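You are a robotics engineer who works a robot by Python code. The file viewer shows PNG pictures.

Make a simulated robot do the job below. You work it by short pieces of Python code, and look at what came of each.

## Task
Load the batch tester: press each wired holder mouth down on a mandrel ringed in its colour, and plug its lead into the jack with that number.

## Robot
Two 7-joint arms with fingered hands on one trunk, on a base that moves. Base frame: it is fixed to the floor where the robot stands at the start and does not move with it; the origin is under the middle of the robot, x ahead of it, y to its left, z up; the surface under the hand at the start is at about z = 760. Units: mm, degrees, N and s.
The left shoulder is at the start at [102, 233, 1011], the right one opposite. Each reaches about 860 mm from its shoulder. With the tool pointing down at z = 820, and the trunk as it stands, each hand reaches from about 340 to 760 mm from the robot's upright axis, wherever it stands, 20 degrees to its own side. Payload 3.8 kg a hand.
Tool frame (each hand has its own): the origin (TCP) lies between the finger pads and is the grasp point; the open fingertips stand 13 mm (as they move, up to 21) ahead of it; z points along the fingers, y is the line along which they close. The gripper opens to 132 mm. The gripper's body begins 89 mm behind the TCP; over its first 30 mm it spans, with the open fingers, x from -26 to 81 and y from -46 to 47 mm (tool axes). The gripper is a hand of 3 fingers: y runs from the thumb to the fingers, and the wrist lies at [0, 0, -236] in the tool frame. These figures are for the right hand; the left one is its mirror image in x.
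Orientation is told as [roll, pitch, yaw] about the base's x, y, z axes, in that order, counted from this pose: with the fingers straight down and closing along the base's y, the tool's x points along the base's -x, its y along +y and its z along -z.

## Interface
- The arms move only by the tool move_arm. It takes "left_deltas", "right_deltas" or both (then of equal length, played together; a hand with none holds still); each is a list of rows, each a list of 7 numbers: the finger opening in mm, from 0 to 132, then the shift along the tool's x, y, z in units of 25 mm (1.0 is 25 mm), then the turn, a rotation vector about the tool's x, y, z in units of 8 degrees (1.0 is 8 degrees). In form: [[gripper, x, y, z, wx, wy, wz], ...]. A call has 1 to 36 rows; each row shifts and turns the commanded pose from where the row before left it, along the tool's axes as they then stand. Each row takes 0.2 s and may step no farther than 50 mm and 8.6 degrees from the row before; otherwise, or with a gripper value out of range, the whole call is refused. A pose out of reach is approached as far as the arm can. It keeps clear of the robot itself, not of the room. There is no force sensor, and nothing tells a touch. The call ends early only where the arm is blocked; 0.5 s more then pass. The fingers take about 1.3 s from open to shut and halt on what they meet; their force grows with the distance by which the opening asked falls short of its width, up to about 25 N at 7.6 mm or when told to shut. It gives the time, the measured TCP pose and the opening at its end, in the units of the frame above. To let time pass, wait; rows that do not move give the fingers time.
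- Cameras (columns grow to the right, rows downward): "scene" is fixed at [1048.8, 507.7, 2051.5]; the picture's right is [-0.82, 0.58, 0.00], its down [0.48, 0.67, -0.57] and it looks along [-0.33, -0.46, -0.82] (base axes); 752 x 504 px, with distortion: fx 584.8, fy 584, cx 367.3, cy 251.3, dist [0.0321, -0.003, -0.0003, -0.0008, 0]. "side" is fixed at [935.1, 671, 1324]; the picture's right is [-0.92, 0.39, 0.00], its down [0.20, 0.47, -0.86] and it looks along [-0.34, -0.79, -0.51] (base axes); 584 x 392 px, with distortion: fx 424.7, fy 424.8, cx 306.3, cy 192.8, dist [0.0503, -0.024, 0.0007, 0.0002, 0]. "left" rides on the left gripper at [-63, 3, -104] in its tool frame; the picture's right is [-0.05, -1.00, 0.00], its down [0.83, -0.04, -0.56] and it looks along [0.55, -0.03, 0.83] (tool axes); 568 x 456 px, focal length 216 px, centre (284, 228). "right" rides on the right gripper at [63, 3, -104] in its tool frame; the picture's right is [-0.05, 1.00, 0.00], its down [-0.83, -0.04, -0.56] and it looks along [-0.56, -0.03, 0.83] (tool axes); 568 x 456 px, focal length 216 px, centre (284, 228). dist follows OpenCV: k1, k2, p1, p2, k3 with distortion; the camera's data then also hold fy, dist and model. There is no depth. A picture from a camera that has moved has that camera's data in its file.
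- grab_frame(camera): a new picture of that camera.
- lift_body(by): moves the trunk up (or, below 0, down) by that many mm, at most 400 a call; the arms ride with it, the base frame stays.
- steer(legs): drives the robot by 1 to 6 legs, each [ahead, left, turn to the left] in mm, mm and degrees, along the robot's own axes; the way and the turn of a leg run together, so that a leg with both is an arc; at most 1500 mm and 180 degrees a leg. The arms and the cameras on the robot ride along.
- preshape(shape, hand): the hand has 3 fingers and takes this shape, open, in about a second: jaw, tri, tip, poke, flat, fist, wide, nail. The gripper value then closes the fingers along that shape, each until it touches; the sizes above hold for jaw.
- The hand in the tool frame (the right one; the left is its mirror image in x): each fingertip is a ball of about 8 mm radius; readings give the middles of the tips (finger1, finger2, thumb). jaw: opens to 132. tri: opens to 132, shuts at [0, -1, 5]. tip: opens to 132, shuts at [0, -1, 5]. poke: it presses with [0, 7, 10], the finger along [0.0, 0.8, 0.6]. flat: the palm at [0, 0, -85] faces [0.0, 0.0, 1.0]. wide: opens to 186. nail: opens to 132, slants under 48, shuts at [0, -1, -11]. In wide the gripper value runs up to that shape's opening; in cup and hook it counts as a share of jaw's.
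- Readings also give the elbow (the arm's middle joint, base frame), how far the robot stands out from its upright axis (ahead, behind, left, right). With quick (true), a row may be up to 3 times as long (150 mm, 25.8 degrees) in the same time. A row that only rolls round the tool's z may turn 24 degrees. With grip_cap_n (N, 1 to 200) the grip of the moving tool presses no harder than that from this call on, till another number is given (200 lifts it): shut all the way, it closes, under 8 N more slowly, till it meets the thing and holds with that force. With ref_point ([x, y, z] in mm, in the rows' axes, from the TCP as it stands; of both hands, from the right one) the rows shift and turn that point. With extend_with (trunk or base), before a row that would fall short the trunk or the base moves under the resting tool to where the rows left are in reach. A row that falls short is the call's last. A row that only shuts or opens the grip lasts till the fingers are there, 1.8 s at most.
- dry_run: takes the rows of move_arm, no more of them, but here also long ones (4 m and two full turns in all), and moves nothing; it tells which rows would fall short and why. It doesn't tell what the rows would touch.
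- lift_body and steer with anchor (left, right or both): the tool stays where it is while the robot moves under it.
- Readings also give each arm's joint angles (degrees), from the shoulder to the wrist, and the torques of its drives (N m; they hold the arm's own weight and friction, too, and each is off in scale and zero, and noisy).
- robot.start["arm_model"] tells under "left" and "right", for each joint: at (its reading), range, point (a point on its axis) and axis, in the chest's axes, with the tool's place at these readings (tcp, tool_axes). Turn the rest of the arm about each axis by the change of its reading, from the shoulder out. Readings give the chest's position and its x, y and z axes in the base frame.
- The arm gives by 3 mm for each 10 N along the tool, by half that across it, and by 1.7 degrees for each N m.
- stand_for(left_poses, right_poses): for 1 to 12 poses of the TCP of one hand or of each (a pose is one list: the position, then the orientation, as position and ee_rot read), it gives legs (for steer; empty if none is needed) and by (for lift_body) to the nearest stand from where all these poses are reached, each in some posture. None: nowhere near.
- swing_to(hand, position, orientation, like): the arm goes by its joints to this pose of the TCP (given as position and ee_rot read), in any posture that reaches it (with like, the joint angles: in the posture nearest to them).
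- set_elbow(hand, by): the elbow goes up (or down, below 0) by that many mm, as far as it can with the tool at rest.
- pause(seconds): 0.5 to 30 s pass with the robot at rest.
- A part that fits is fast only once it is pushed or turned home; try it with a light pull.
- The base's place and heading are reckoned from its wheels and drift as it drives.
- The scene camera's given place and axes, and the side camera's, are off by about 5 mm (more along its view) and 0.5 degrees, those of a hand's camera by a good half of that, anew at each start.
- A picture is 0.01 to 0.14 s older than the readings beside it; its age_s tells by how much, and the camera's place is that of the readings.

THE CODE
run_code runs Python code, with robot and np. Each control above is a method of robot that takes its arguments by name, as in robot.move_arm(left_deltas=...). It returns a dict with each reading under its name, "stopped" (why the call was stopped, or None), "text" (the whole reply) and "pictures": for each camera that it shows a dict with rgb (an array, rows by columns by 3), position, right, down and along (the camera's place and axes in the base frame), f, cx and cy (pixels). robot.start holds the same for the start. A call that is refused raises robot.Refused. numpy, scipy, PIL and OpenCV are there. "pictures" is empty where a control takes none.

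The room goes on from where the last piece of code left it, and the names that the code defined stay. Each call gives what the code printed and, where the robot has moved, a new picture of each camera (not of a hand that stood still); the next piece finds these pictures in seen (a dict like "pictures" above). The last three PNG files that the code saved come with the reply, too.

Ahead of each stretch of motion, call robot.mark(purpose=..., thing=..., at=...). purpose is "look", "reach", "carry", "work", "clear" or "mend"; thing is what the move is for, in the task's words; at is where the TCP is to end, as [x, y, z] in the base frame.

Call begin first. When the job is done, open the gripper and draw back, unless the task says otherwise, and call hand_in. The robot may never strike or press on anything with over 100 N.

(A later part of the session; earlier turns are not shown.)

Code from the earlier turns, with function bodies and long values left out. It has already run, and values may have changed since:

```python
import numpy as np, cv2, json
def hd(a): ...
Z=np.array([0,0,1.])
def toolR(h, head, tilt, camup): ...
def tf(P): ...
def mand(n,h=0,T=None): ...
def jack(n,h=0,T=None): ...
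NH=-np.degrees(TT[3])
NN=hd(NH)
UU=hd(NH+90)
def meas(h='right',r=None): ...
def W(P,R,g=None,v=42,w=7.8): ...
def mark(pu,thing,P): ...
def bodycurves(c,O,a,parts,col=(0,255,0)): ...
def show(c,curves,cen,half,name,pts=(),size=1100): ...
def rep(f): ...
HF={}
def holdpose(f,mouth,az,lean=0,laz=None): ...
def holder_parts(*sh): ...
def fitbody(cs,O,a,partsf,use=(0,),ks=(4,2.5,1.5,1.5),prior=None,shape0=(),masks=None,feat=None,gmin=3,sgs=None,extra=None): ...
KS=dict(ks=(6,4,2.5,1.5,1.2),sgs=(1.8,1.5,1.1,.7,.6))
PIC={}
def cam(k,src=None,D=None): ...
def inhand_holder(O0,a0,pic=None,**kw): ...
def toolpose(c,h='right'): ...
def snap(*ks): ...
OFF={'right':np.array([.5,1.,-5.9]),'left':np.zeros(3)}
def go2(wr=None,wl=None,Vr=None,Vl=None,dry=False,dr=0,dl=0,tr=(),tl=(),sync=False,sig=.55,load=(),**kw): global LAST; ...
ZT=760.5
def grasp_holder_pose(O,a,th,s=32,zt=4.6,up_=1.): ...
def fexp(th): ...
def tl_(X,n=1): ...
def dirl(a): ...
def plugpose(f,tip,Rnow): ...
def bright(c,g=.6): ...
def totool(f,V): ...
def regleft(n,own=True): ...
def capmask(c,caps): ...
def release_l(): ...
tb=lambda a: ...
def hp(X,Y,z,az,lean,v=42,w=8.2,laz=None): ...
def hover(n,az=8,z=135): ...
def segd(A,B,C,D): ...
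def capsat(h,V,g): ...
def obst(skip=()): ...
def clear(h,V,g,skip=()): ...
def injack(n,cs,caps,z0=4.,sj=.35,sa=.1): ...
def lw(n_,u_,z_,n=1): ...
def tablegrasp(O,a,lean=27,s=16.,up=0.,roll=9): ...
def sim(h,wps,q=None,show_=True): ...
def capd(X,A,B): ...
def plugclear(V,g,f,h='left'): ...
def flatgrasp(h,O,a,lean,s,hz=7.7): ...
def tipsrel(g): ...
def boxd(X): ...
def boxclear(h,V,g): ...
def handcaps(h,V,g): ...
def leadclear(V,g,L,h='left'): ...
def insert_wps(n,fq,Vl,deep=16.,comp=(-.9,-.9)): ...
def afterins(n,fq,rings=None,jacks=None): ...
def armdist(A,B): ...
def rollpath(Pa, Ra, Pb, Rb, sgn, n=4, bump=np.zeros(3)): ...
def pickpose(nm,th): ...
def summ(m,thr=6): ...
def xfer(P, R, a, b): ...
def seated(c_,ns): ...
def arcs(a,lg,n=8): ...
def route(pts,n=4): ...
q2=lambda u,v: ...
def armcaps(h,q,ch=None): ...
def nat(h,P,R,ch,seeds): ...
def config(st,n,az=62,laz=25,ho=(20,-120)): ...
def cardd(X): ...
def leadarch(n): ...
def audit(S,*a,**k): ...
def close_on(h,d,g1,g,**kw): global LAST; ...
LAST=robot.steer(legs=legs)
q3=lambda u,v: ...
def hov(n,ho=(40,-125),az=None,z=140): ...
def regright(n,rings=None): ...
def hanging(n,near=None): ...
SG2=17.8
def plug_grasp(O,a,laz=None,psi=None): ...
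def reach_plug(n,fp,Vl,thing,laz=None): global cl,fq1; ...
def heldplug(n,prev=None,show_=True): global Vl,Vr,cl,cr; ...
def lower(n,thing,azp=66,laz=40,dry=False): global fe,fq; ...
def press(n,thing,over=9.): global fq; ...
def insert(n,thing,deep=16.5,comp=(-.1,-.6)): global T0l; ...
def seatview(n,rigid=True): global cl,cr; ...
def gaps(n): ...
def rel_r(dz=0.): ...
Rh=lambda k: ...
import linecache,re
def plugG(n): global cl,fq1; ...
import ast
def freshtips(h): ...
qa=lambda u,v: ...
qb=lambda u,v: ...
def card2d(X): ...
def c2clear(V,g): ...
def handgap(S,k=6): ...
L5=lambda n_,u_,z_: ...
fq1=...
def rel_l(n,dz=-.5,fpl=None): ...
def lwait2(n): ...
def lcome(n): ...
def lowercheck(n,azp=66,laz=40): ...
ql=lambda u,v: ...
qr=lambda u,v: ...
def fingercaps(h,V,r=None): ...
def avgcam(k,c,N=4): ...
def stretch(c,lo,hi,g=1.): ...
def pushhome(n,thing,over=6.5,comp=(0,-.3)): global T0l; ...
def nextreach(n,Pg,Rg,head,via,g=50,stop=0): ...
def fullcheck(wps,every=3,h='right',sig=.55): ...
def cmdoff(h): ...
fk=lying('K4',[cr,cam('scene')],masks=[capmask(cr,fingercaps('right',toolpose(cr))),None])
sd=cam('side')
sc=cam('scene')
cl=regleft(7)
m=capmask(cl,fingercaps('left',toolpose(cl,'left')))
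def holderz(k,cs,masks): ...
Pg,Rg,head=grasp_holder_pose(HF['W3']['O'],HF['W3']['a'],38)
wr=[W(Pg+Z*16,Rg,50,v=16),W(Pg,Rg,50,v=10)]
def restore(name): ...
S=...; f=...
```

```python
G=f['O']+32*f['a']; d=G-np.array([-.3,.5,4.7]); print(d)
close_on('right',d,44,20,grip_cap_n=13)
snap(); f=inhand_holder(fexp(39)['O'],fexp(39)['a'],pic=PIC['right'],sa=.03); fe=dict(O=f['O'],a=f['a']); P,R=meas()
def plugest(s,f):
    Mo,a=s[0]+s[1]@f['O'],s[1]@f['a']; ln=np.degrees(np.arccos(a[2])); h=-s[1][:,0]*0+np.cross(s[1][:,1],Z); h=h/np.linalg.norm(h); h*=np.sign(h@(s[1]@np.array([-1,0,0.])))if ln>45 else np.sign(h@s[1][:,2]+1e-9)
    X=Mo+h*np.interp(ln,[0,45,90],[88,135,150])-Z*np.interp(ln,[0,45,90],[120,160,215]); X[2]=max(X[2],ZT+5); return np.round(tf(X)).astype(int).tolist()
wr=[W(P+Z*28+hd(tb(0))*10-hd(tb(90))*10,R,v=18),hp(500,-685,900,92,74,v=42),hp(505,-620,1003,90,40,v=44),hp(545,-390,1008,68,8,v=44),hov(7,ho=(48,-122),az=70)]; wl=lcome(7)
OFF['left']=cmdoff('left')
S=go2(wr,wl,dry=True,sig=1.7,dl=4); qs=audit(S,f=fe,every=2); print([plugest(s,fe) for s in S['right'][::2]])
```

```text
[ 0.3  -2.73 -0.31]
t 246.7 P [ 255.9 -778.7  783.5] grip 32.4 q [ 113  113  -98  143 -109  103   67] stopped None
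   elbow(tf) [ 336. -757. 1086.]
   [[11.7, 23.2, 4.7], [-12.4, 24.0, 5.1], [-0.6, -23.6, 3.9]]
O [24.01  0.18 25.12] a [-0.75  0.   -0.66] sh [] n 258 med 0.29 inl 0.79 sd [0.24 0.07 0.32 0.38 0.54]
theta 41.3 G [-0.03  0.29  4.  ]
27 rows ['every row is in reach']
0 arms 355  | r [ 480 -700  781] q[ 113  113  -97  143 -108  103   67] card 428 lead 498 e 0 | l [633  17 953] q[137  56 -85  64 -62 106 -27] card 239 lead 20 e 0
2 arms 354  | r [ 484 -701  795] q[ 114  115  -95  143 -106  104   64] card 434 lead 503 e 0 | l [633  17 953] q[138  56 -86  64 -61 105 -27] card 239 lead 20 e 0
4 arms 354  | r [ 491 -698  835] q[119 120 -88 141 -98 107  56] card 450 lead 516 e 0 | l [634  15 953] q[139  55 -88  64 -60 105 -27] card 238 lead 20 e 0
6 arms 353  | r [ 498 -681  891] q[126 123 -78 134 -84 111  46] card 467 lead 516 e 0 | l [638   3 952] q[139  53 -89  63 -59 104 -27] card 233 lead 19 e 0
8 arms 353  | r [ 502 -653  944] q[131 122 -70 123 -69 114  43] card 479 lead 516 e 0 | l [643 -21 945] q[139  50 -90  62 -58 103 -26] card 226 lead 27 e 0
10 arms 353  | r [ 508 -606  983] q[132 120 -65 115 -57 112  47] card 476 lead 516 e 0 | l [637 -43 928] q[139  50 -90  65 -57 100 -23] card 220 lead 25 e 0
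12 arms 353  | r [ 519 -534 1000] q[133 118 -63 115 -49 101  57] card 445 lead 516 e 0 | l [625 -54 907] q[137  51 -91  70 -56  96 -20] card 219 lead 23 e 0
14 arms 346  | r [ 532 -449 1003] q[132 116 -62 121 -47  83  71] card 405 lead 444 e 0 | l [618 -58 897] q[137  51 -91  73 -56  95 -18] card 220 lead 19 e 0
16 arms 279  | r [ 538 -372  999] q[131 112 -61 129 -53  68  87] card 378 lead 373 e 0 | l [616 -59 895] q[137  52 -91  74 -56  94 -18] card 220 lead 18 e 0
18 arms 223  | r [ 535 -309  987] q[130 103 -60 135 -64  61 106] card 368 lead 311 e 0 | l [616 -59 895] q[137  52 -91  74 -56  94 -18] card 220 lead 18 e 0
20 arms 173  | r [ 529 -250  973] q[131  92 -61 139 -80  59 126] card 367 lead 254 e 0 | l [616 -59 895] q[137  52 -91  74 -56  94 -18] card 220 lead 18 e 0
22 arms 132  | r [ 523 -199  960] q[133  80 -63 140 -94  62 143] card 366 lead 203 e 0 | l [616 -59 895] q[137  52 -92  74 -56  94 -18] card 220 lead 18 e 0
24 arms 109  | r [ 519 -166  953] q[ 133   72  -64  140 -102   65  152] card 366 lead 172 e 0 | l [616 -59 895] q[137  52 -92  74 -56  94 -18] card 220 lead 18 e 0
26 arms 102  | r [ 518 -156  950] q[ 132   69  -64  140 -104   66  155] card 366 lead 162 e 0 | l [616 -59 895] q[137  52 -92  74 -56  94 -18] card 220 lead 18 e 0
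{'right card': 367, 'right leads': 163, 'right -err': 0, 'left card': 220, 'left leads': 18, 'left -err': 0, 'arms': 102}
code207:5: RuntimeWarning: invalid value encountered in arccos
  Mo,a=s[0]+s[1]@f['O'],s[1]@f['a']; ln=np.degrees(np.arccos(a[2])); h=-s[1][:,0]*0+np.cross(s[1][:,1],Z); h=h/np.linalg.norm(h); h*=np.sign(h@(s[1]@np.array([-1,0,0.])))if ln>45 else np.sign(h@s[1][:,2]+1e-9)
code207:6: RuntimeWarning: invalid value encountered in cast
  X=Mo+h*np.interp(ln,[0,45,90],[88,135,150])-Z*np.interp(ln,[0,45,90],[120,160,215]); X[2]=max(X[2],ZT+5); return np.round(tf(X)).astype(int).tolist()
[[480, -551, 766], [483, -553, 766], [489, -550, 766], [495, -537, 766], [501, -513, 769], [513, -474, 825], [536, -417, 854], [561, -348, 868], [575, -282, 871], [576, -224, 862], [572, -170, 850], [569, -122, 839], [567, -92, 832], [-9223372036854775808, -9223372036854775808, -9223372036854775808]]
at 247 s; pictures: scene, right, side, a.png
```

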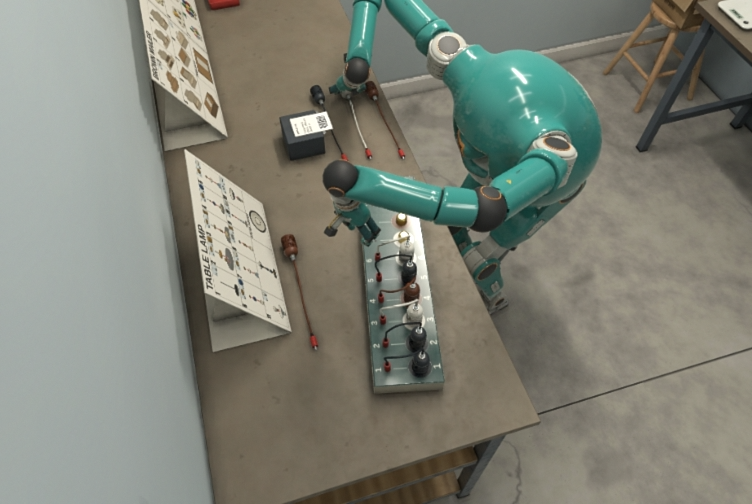

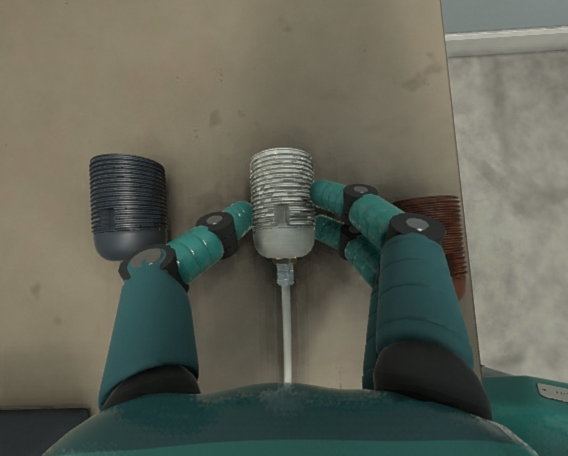

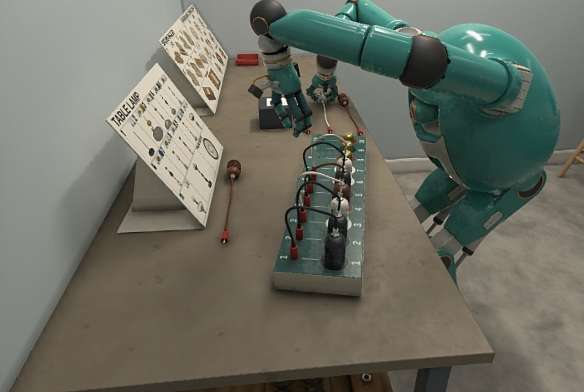

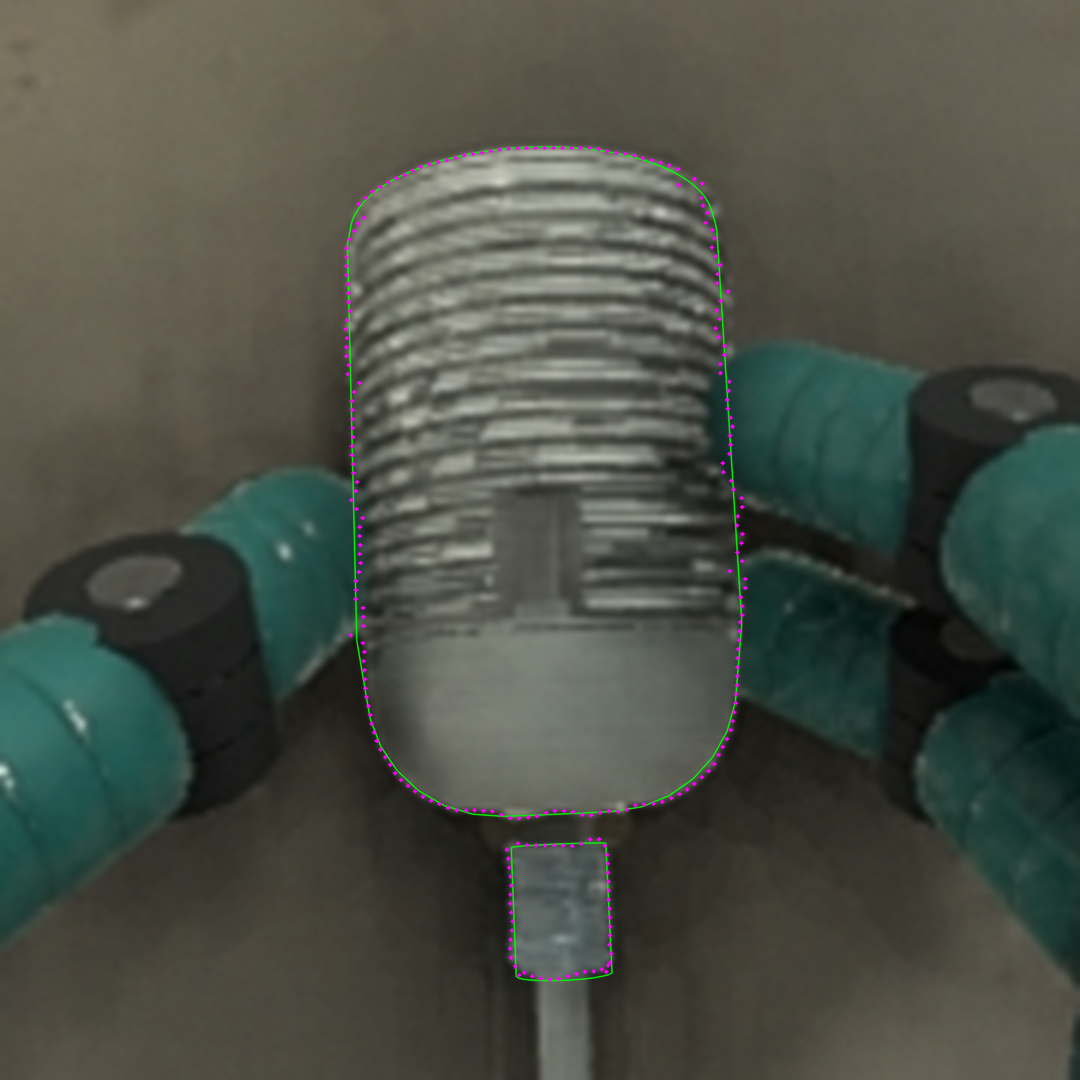

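```python
mark('carry','white wired holder to mandrel 7',wr[-1]['P']); S=go2(wr,wl,sig=1.7,dl=4); print(LAST['right_fingertips'])
snap(); f=inhand_holder(fe['O'],fe['a'],pic=PIC['right'],name='d.png')
try: fp,Vl,Vr=hanging(7,near=mand(7,42)+NN*85-UU*48)
except Exception as ex: print('no fit',ex)
```

```text
t 252.4 P [ 444.4 -306.9  983.8] grip 30.1 q [ 143   72  -78  140 -105   58  158] stopped None
   elbow(tf) [ 492. -597. 1155.]
   right rows 27 off [-0.2  0.2 -0.6] [-0.14 -0.12 -0.11]
t 252.4 P [ 569.5 -242.7  894.7] grip 32.7 q [132  51 -83  74 -61  98 -16] stopped None
   elbow(tf) [ 423.  144. 1096.]
   left rows 27 off [ 0.1 -0.  -0.1] [-0.09 -0.44 -0.36]
[[11.8, 20.8, 5.4], [-12.4, 24.0, 5.1], [-0.5, -22.4, 4.0]]
O [19.31  0.75 31.41] a [-0.69 -0.02 -0.72] sh [] n 246 med 0.58 inl 0.62 sd [0.22 0.08 0.23 0.35 0.58]
theta 46.3 G [-2.81  0.15  8.29]
reg: shift [-0.37 -0.48 -1.93] rot [ 0.05 -0.03 -0.11] n 77 [7, 8, 7, 7, 7] med 0.08 jack res [-0.03 -0.04  0.41 -0.56 -0.03 -0.04 -0.03 -0.04 -0.03 -0.04]
reg: shift [-0.78  1.52 -0.17] rot [ 0.01 -0.09 -0.1 ] n 36 [7, 8] med 0.08 jack res [-0.08 -0.4   0.26 -0.31]
blob [ 82.49 -48.73  37.23] [0.1 0.2 5.6 9. ]
O [ 513.25 -259.    835.99] a [-0.03 -0.06  1.  ] sh [7.1 4. ] n 172 med 0.25 inl 0.92 sd [0.21 0.13 0.15 0.67 0.52]
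front [ 81.92 -48.65  26.16] radial 82.0 az 64.0 drop -113.0 axis [ 0.16 -3.81]
at 255 s; pictures: scene, right, left, side, a.png, b.png, c.png
```

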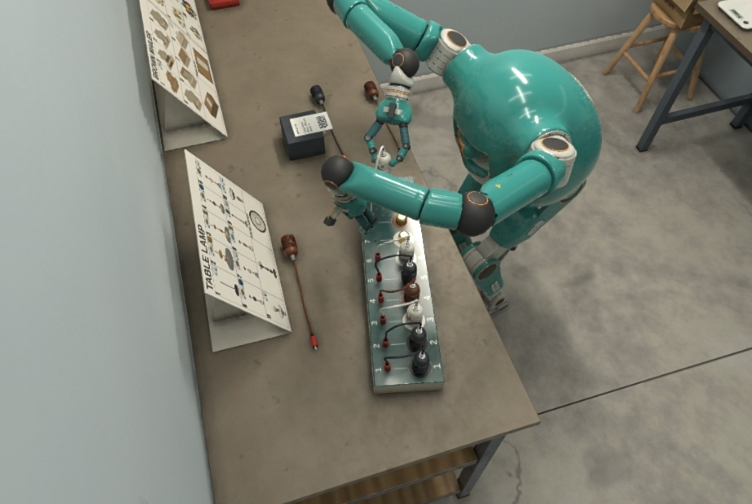

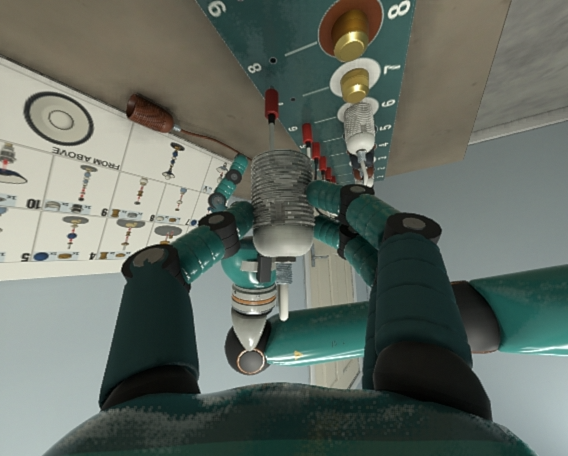

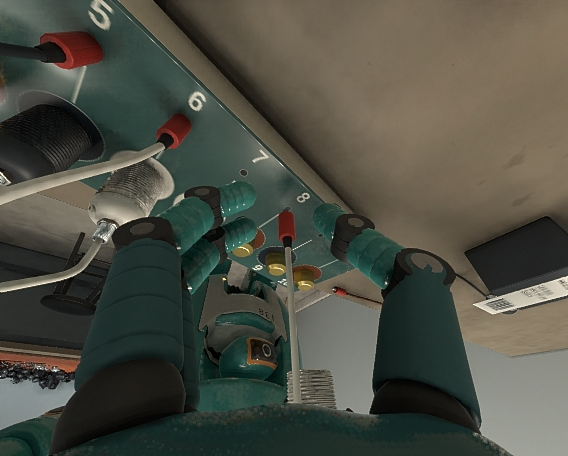

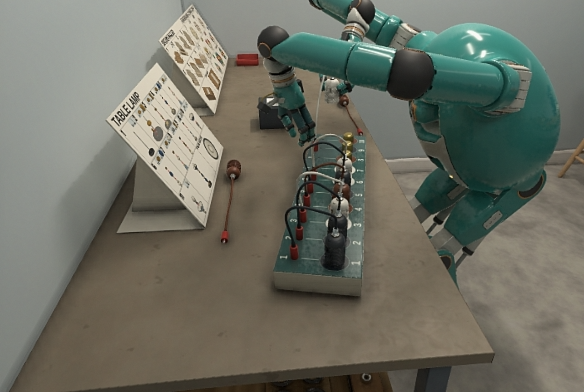

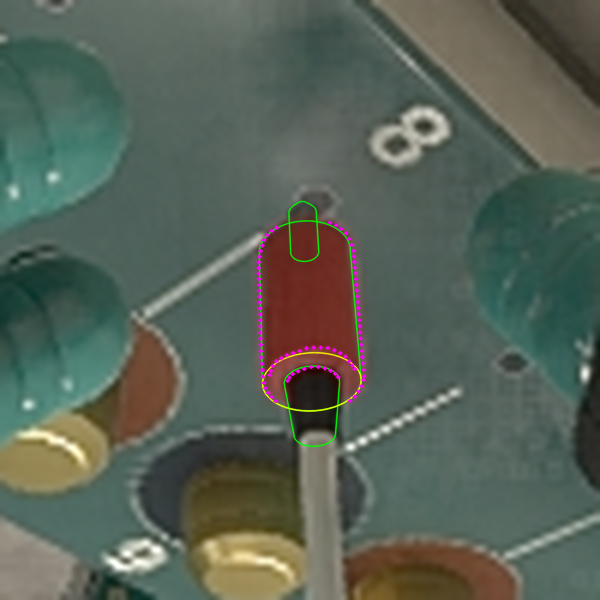

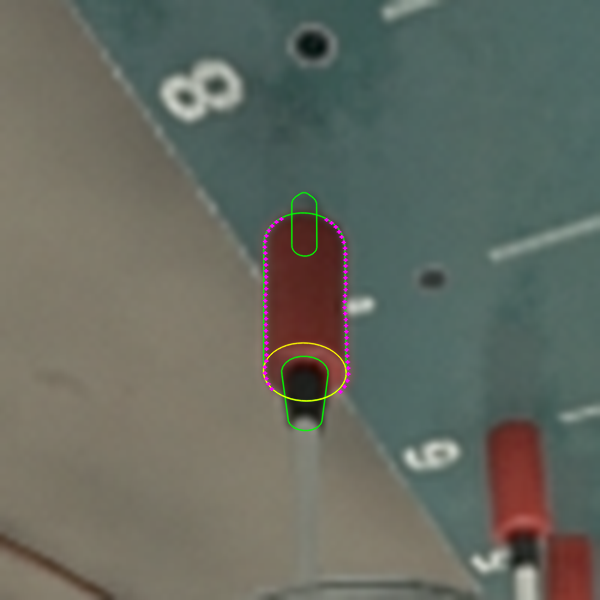

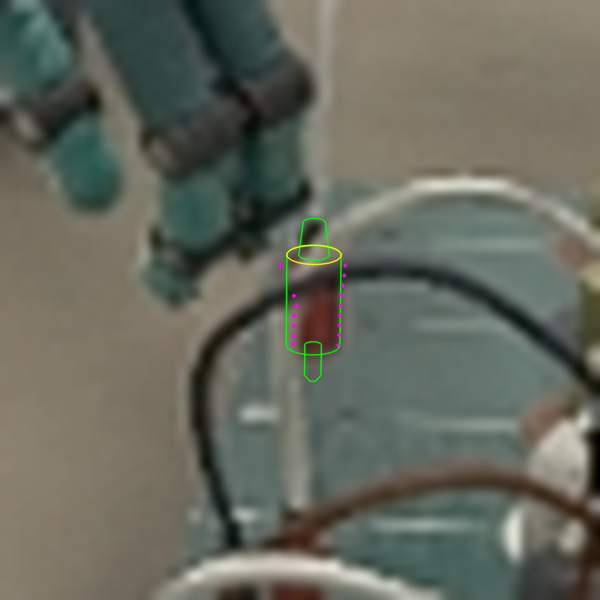

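```python
fp,Vl,Vr=hanging(7,near=mand(7,40)+NN*82-UU*48)
cl=regleft(7); cr=regright(7); Vr=toolpose(cr); Vl=toolpose(cl,'left'); capsR=fingercaps('right',Vr); capsL=fingercaps('left',Vl)
for st_ in (fe,dict(O=f['O'],a=f['a'])):
    O0,a0=Vr[0]+Vr[1]@st_['O'],Vr[1]@st_['a']; ml=capmask(cl,capsL+capsR); ml=np.array(ml)
    g=fitbody([cr,cl],O0,a0,holder_parts,use=(0,1),masks=[None,ml],prior=lambda O,a:list((a-a0)/.06)+list((O+32*a-O0-32*a0)/2.),**KS); rep(g); gt=totool(g,Vr); print('theta',np.degrees(np.arctan2(-gt['a'][2],-gt['a'][0])).round(1),'G',gt['O']+32*gt['a'])
show(bright(cr,.8),bodycurves(cr,g['O'],g['a'],holder_parts()),g['O']+g['a']*32,90,'a.png',pts=g['E'][0],size=900); show(bright(cl,.7),bodycurves(cl,g['O'],g['a'],holder_parts()),g['O']+g['a']*10,45,'b.png',pts=g['E'][1],size=720)
holderz(6,[cl,cr],[capmask(cl,capsL),capmask(cr,capsR+[(g['O']+g['a']*8,g['O']+g['a']*45,21)])]); injack(6,[cl,cr],capsL+capsR,z0=1.)
show(bright(cr,.8),seated(cr,(6,)),mand(6,20)+NN*35,45,'c.png',size=900)
```

```text
reg: shift [-0.36 -0.49 -1.93] rot [ 0.05 -0.02 -0.11] n 77 [7, 8, 7, 7, 7] med 0.08 jack res [-0.03 -0.04  0.41 -0.56 -0.03 -0.04 -0.03 -0.04 -0.03 -0.04]
reg: shift [-0.79  1.51 -0.17] rot [ 0.01 -0.09 -0.1 ] n 36 [7, 8] med 0.075 jack res [-0.08 -0.4   0.24 -0.31]
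blob [ 82.11 -49.28  36.84] [0.  0.1 5.2 9. ]
O [ 513.51 -259.    836.22] a [-0.03 -0.06  1.  ] sh [7.1 4. ] n 172 med 0.25 inl 0.94 sd [0.2  0.12 0.15 0.64 0.51]
front [ 82.14 -48.52  26.4 ] radial 82.0 az 64.0 drop -113.0 axis [ 0.37 -3.57]
reg: shift [-0.36 -0.49 -1.93] rot [ 0.05 -0.02 -0.11] n 77 [7, 8, 7, 7, 7] med 0.08 jack res [-0.03 -0.04  0.41 -0.56 -0.03 -0.04 -0.03 -0.04 -0.03 -0.04]
reg: shift [-0.79  1.51 -0.17] rot [ 0.01 -0.09 -0.1 ] n 36 [7, 8] med 0.075 jack res [-0.08 -0.4   0.24 -0.31]
O [ 448.23 -300.44  947.99] a [-0.01 -0.03  1.  ] sh [] n 292 med 0.42 inl 0.72 sd [0.26 0.2  0.06 0.48 0.22]
theta 42.6 G [-1.98  0.08  7.8 ]
O [ 448.5  -300.21  947.98] a [-0.02 -0.04  1.  ] sh [] n 291 med 0.4 inl 0.72 sd [0.21 0.16 0.05 0.38 0.18]
theta 43.2 G [-1.98  0.11  7.83]
6 mouth [ 0.04 -0.27  1.18] [-0.1 -0.6] 242 0.5 sd z 0.16
O [ 561.88 -161.27  810.84] a [-0.01  0.05  1.  ] sh [7.1 4. ] n 151 med 0.21 inl 0.99 sd [0.11 0.09 0.19 0.23 0.33]
  front [0.13 0.23 1.02] rim [-0.84  1.24 26.18] axis [-2.2  2.3]
at 255 s; pictures: a.png, b.png, c.png
```

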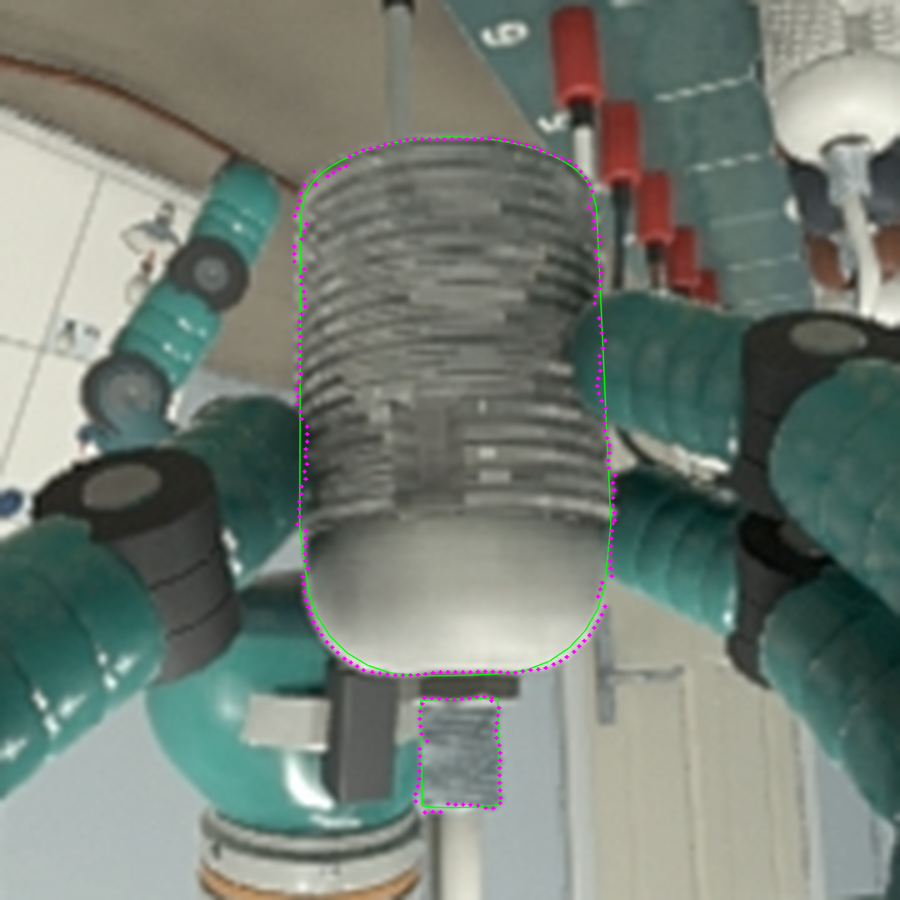

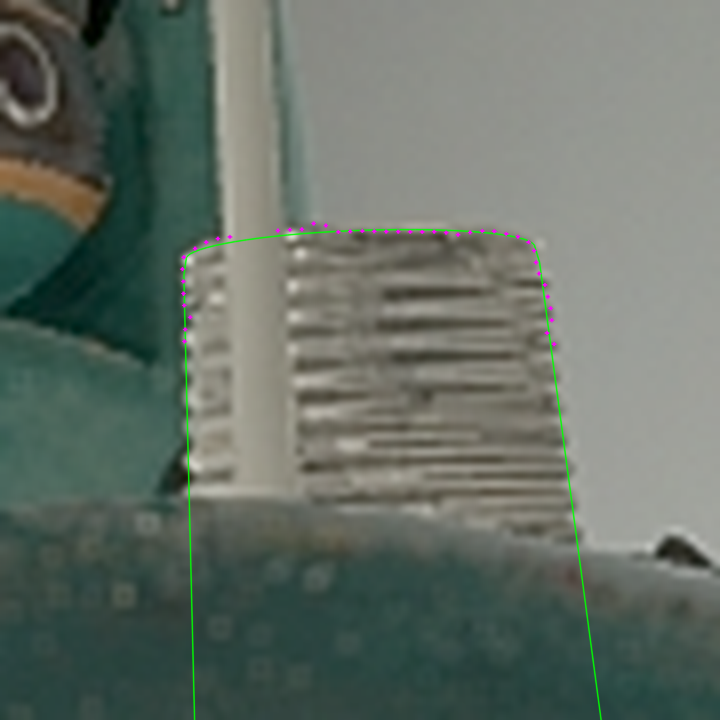

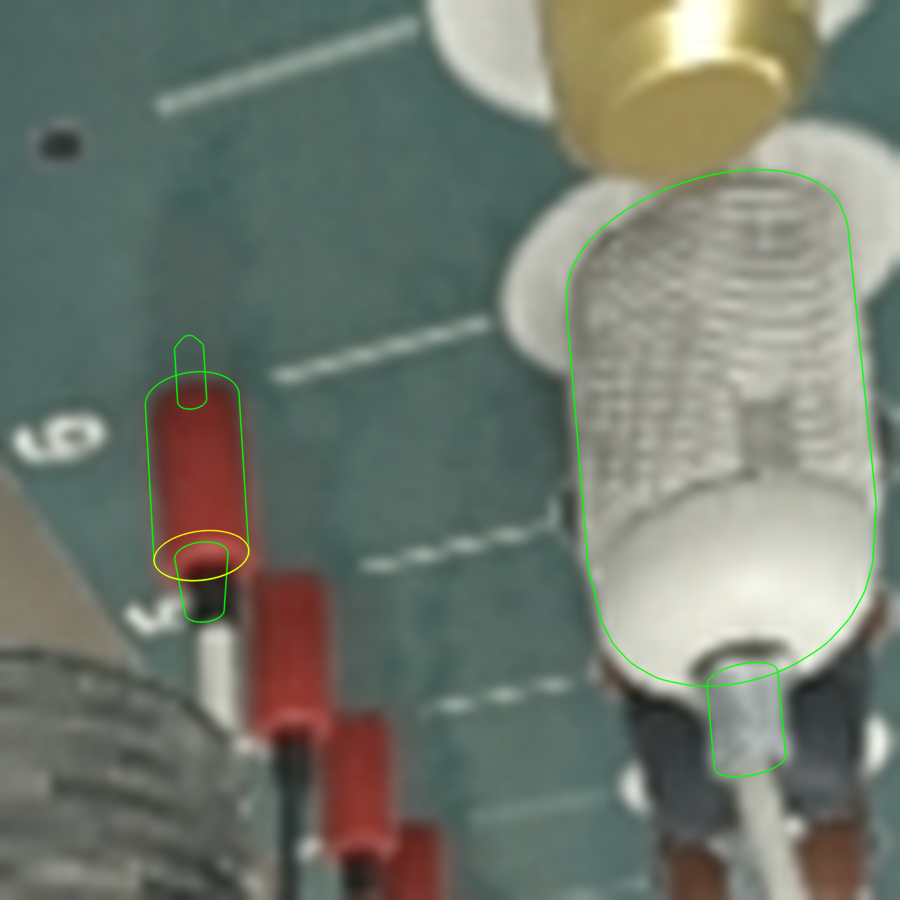

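```python
fe=dict(O=gt['O'],a=gt['a'])
reach_plug(7,fp,Vl,'plug of the white holder\'s lead'); G0=fq1['O']+SG2*fq1['a']
```

```text
6 rows ['every row is in reach']
0 arms 99  | l [613 -62 891] q[132  51 -84  73 -60  98 -16] card 219 lead 17 e 0
4 arms 79  | l [575 -92 859] q[128  49 -85  75 -52  97 -13] card 216 lead 39 e 0
5 arms 77  | l [572 -94 858] q[128  49 -85  76 -52  96 -13] card 218 lead 41 e 0
{'left card': 210, 'left leads': 18, 'left -err': 0, 'arms': 78}
([(np.float64(49.9), 'M8', 0), (np.float64(59.1), 'M7', 0)], 'panel', np.float64(30.9))
t 256.8 P [ 514.8 -261.3  856.3] grip 31.1 q [126  49 -82  76 -54  98 -11] stopped None
   elbow(tf) [ 433.  144. 1066.]
   left rows 6 off [-2.2  0.9 -1.4] [0.11 0.35 0.15]
reg: shift [ 0.03  0.44 -1.29] rot [ 0.12 -0.19 -0.07] n 51 [7, 8, 7, 7, 7] med 0.09 jack res [-0.02  0.02  0.18 -0.16 -0.02  0.02 -0.02  0.02 -0.02  0.02]
reg: shift [-0.79  1.52 -0.13] rot [ 0.01 -0.09 -0.1 ] n 36 [7, 8] med 0.075 jack res [-0.06 -0.43  0.15 -0.33]
O [ 515.61 -259.12  836.28] a [-0.04 -0.06  1.  ] sh [7.1 4. ] n 213 med 0.24 inl 0.99 sd [0.16 0.07 0.11 0.31 0.29]
G [-3.   -0.25  2.74] [ 0.5   0.   -0.86]
   tip s 10.9 out -6.5 lat 23.8 dist 24.6
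   tip s 23.8 out 14.2 lat 23.0 dist 27.0
   tip s 17.8 out 2.8 lat -23.5 dist 23.6
at 257 s; pictures: scene, left, side, a.png, b.png
```

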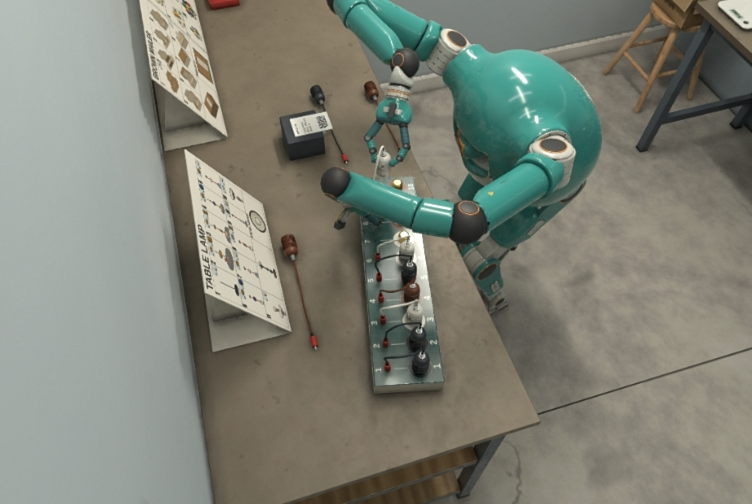

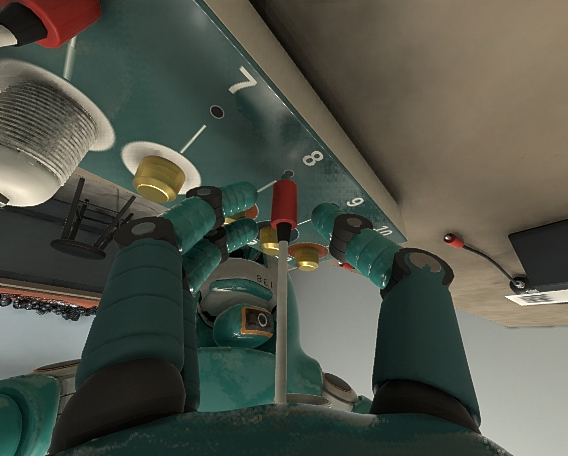

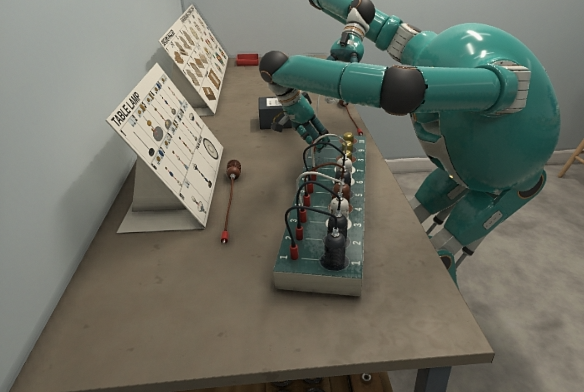

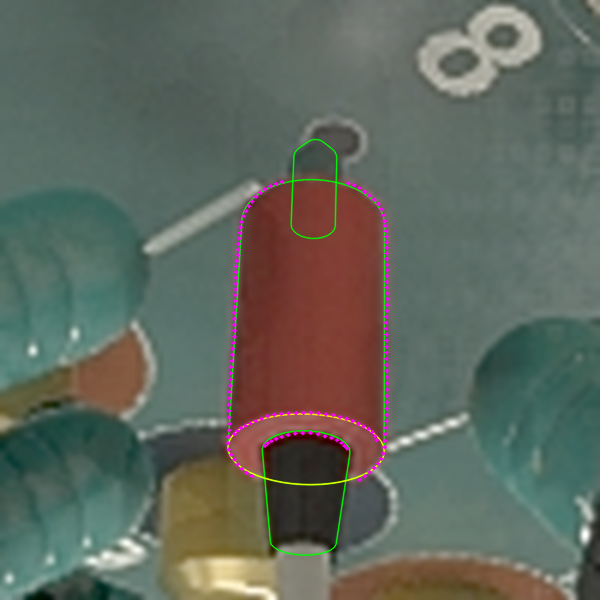

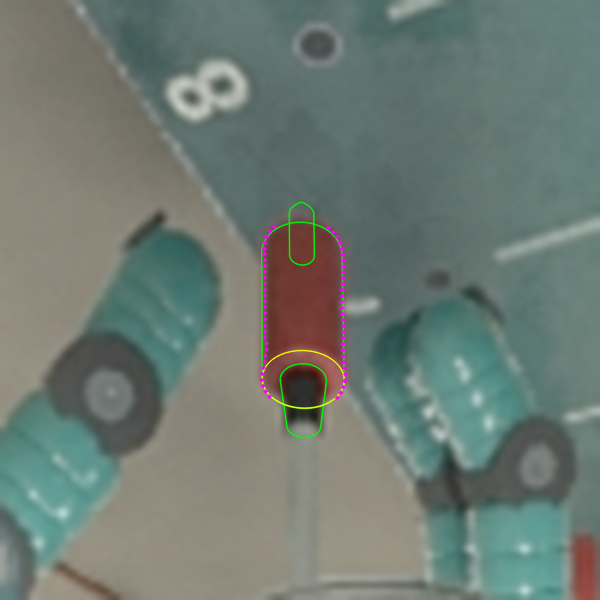

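```python
G=plugG(7)
if np.linalg.norm(G-G0)<2.5:
    close_on('left',(G+G0)/2-np.array([-.1,.5,4.7]),22,0,grip_cap_n=200)
    snap(); LAST['left_fingertips']=freshtips('left').tolist(); print(LAST['left_fingertips']); fq=heldplug(7)
```

```text
reg: shift [ 0.04  0.45 -1.3 ] rot [ 0.12 -0.19 -0.07] n 51 [7, 8, 7, 7, 7] med 0.095 jack res [-0.02  0.02  0.14 -0.15 -0.02  0.02 -0.02  0.02 -0.02  0.02]
reg: shift [-0.83  1.51 -0.1 ] rot [ 0.01 -0.08 -0.1 ] n 36 [7, 8] med 0.075 jack res [-0.12 -0.44  0.19 -0.33]
O [ 515.65 -259.15  836.28] a [-0.04 -0.06  1.  ] sh [7.1 4. ] n 213 med 0.25 inl 1.0 sd [0.15 0.07 0.12 0.3  0.28]
G [-3.01 -0.26  2.73] [ 0.5   0.   -0.86]
t 258.5 P [ 519.5 -261.1  857.7] grip 6.1 q [126  48 -82  75 -54  98 -12] stopped None
   elbow(tf) [ 435.  137. 1063.]
   [[-12.1, 8.9, 5.6], [12.1, 9.6, 5.1], [0.1, -11.3, 4.2]]
[[-12.0, 8.0, 4.1], [12.3, 8.7, 4.1], [0.0, -10.9, 2.4]]
reg: shift [-0.59  2.03 -1.05] rot [ 0.12 -0.13 -0.01] n 26 [7, 8, 7, 7, 7] med 0.12 jack res [-0.04  0.02  0.24  0.   -0.04  0.02 -0.04  0.02 -0.04  0.02]
reg: shift [-0.74  1.51 -0.2 ] rot [ 0.01 -0.1  -0.09] n 36 [7, 8] med 0.07 jack res [-0.04 -0.39  0.19 -0.24]
O [ 511.56 -261.39  837.18] a [0.14 0.16 0.98] sh [7.1 4. ] n 106 med 0.12 inl 1.0 sd [0.18 0.11 0.13 0.39 0.31]
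   tip s 15.1 out -12.1 lat 6.1 dist 13.6
   tip s 22.2 out 11.1 lat 5.6 dist 12.4
   tip s 17.0 out -1.1 lat -13.4 dist 13.5
tip-jack [  7.36 -53.62  17.57] axis [ 2.04 11.76] tool G [0.44 2.33 4.88] a [ 0.29  0.17 -0.94] | mouth [  47.14 -117.03  138.12] [ 0.26 -2.41]
at 259 s; pictures: scene, left, side, a.png, b.png
```

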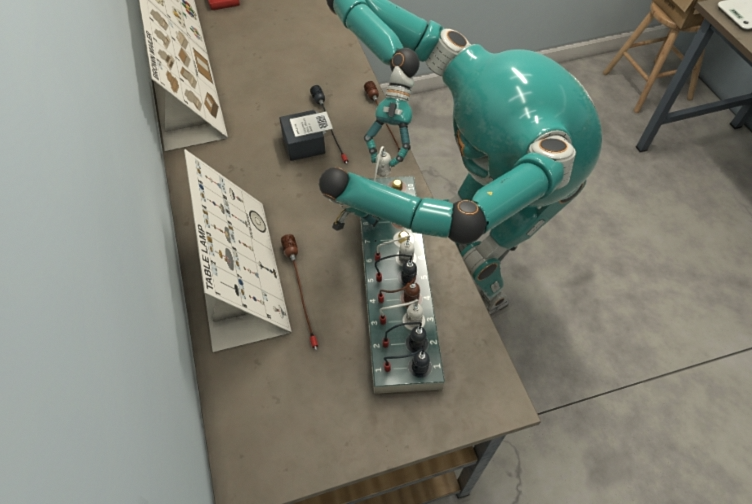

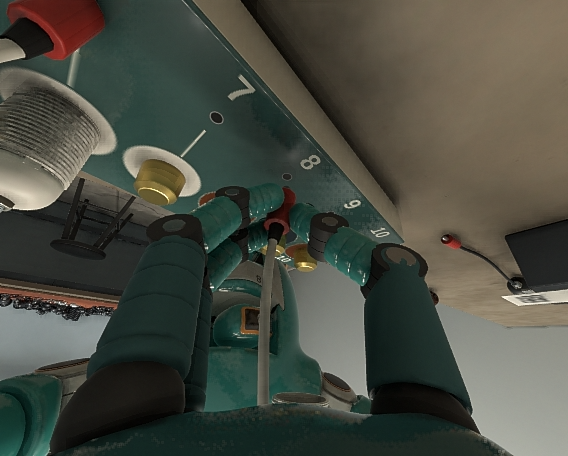

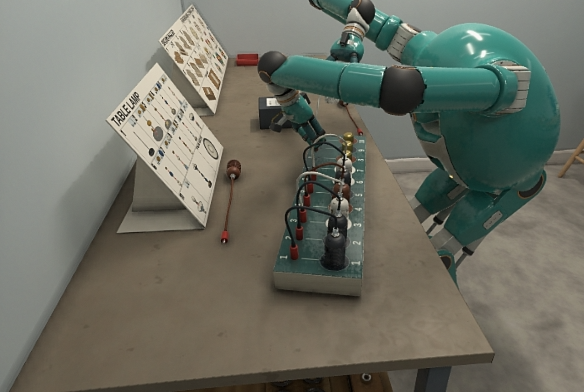

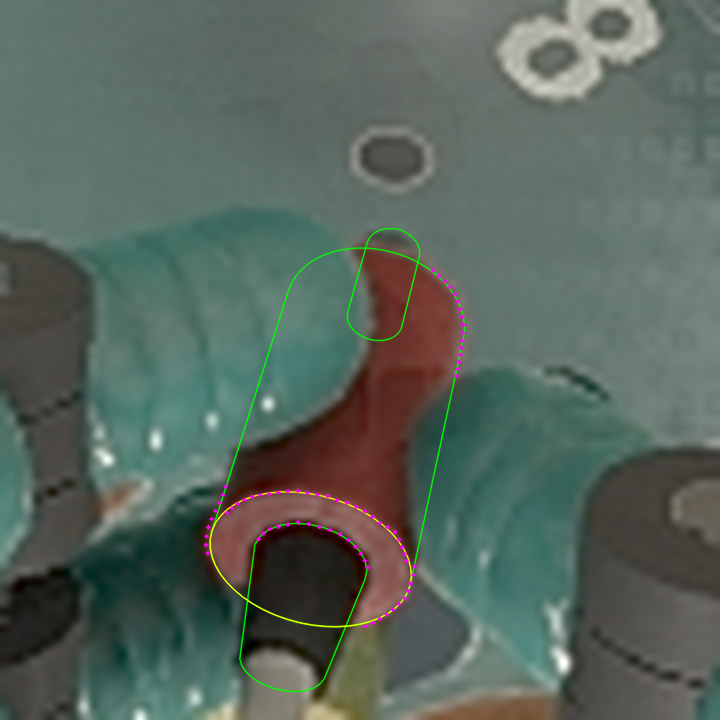

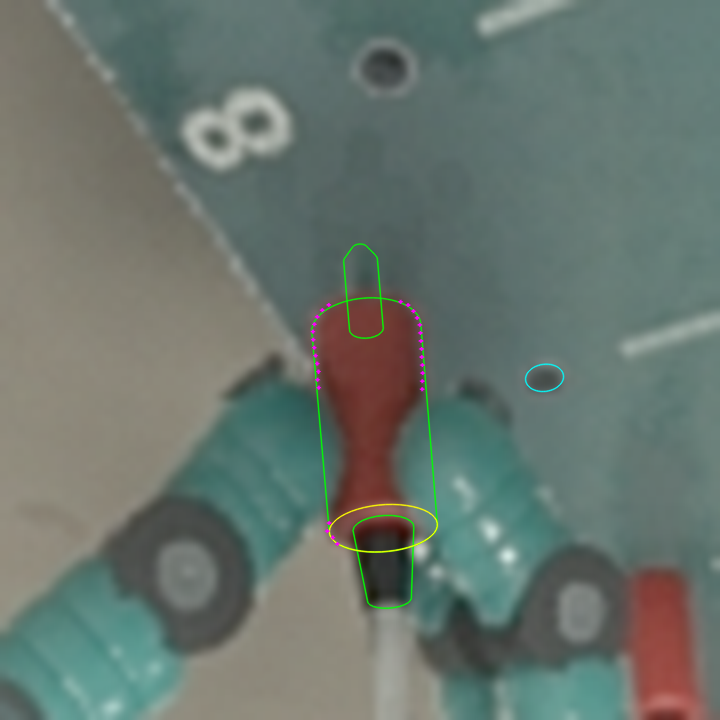

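```python
def lower(n,thing,azp=70,laz=40,dry=False,**kw):
    global fe,fq
    PR_,RR_=holdpose(fe,mand(n,31),NH+azp); PL_,RL_=plugpose(fq,jack(n,6),toolR('left',NH+180+laz,16,False))
    print(clear('right',(PR_-Z*31,RR_),45,(n,)),clear('left',(PL_-Z*16,RL_),28,(n,))); lowercheck(n,azp,laz)
    wr=[W(PR_+Z*34-UU*12,RR_,v=28,w=7),W(PR_,RR_,v=14)]; wl=[W(PL_+Z*9-UU*4,RL_,v=10,w=3),W(PL_,RL_,v=4)]
    S=go2(wr,wl,Vr,Vl,dry=True,sync=True); audit(S,every=4,f=fe)
    if dry or not S['ok']: return
    mark('carry',thing,PR_); go2(wr,wl,Vr,Vl,sync=True,**kw); print(LAST['right_fingertips'],LAST['left_fingertips'])
    snap(); f=inhand_holder(fe['O'],fe['a'],pic=PIC['right'],name='c.png'); fe=dict(O=f['O'],a=f['a'])
    fq=heldplug(n,fq)
lower(7,'x',azp=72,dry=True)
```

```text
([(np.float64(26.1), 'H6', 4), (np.float64(29.6), 'M8', 9)], 'panel', np.float64(14.6)) ([(np.float64(10.1), 'S6', 5), (np.float64(11.1), 'P6', 5)], 'panel', np.float64(4.9))
hand gaps 20.6 21.7 20.7
9 rows ['every row is in reach']
0 arms 76  | r [ 519 -144  944] q[ 142   70  -77  140 -106   59  158] card 365 lead 155 e 0 | l [574 -89 858] q[127  49 -83  75 -54  98 -12] card 216 lead 38 e 0
4 arms 31  | r [501 -54 885] q[ 135   48  -78  131 -120   67  166] card 352 lead 67 e 0 | l [575 -54 856] q[131  50 -88  79 -60 100 -15] card 222 lead 14 e 0
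8 arms 18  | r [500 -27 841] q[ 125   40  -76  127 -129   71  165] card 336 lead 41 e 0 | l [576 -44 847] q[132  51 -91  80 -61  98 -16] card 218 lead 5 e 0
{'right card': 336, 'right leads': 41, 'right -err': 0, 'left card': 216, 'left leads': 6, 'left -err': 0, 'arms': 18}
at 259 s; pictures: scene, side
```

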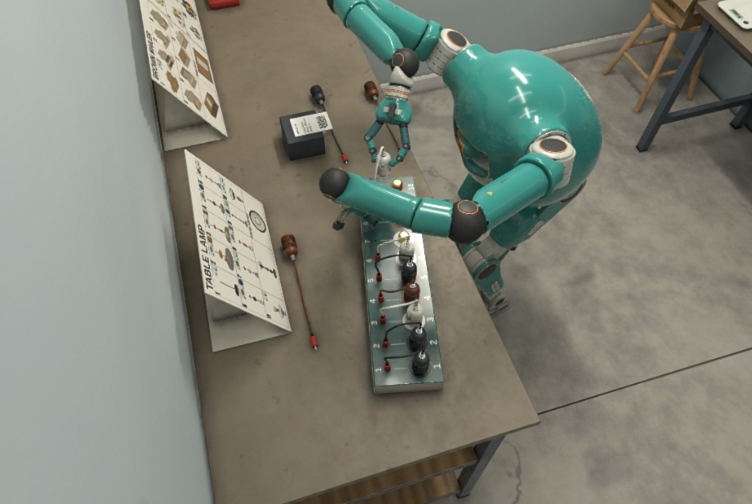

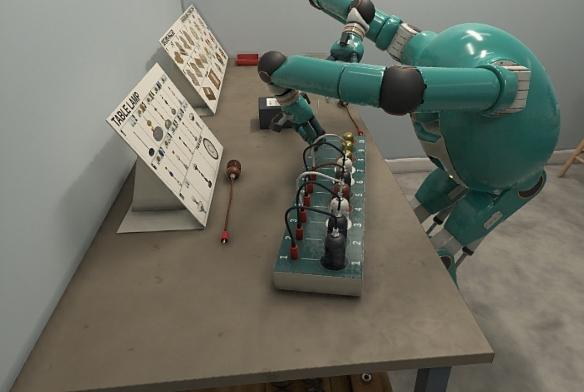

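```python
lower(7,'white wired holder to mandrel 7, its plug to jack 7',azp=72,laz=44)
```

```text
([(np.float64(26.1), 'H6', 4), (np.float64(29.6), 'M8', 9)], 'panel', np.float64(14.6)) ([(np.float64(11.1), 'S6', 5), (np.float64(12.0), 'P6', 5)], 'panel', np.float64(4.9))
hand gaps 19.3 21.5 19.3
9 rows ['every row is in reach']
0 arms 76  | r [ 519 -144  944] q[ 142   70  -77  140 -106   59  158] card 365 lead 155 e 0 | l [574 -89 858] q[127  49 -83  75 -54  98 -12] card 216 lead 38 e 0
4 arms 31  | r [501 -54 885] q[ 135   48  -78  131 -120   67  166] card 352 lead 67 e 0 | l [575 -53 856] q[131  51 -88  79 -59  99 -12] card 224 lead 13 e 0
8 arms 18  | r [500 -27 841] q[ 125   40  -76  127 -129   71  165] card 336 lead 41 e 0 | l [576 -44 847] q[131  51 -91  80 -60  98 -13] card 220 lead 6 e 0
{'right card': 336, 'right leads': 41, 'right -err': 0, 'left card': 216, 'left leads': 6, 'left -err': 0, 'arms': 19}
t 261.0 P [ 464.4 -182.1  878.1] grip 30.0 q [ 125   40  -74  127 -128   73  164] stopped None
   elbow(tf) [ 555. -439. 1045.]
   right rows 9 off [ 0.9 -0.6  1.4] [ 0.05 -0.21 -0.01]
t 261.0 P [ 536.2 -216.3  848.9] grip 7.0 q [130  51 -88  80 -61 100 -12] stopped None
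   elbow(tf) [ 427.  148. 1084.]
   left rows 9 off [-0.  -0.   2.1] [ 0.08  0.12 -0.21]
[[11.8, 20.8, 5.4], [-12.4, 24.0, 5.1], [-0.5, -22.4, 4.0]] [[-12.1, 8.9, 5.6], [12.1, 9.6, 5.1], [-0.1, -10.1, 2.6]]
O [20.3   0.57 30.37] a [-0.69 -0.01 -0.72] sh [] n 245 med 0.41 inl 0.67 sd [0.26 0.07 0.24 0.4  0.67]
theta 46.0 G [-1.93  0.28  7.35]
reg: shift [ 0.05 -0.03 -1.  ] rot [-0.12  0.07 -0.05] n 53 [7, 7, 7, 7] med 0.06 jack res [-0.   -0.01 -0.   -0.01 -0.   -0.01 -0.   -0.01]
reg: shift [-0.58  2.62  0.09] rot [-0.02 -0.04 -0.11] n 28 [7, 8] med 0.14 jack res [-0.15 -0.33  0.07 -0.42]
O [ 531.87 -214.2   826.99] a [0.01 0.01 1.  ] sh [7.1 4. ] n 129 med 0.19 inl 0.95 sd [0.18 0.11 0.06 0.37 0.3 ]
   tip s 14.6 out -12.3 lat 6.8 dist 14.0
   tip s 22.0 out 10.8 lat 6.2 dist 12.5
   tip s 17.6 out -1.6 lat -13.0 dist 13.1
tip-jack [ 1.18 -0.67  7.17] axis [0.19 0.44] tool G [0.66 2.63 5.71] a [ 0.28  0.17 -0.94] | mouth [ 0.37  0.37 32.34] [-1.28 -2.53]
at 261 s; pictures: scene, right, left, side, c.png, a.png, b.png
```

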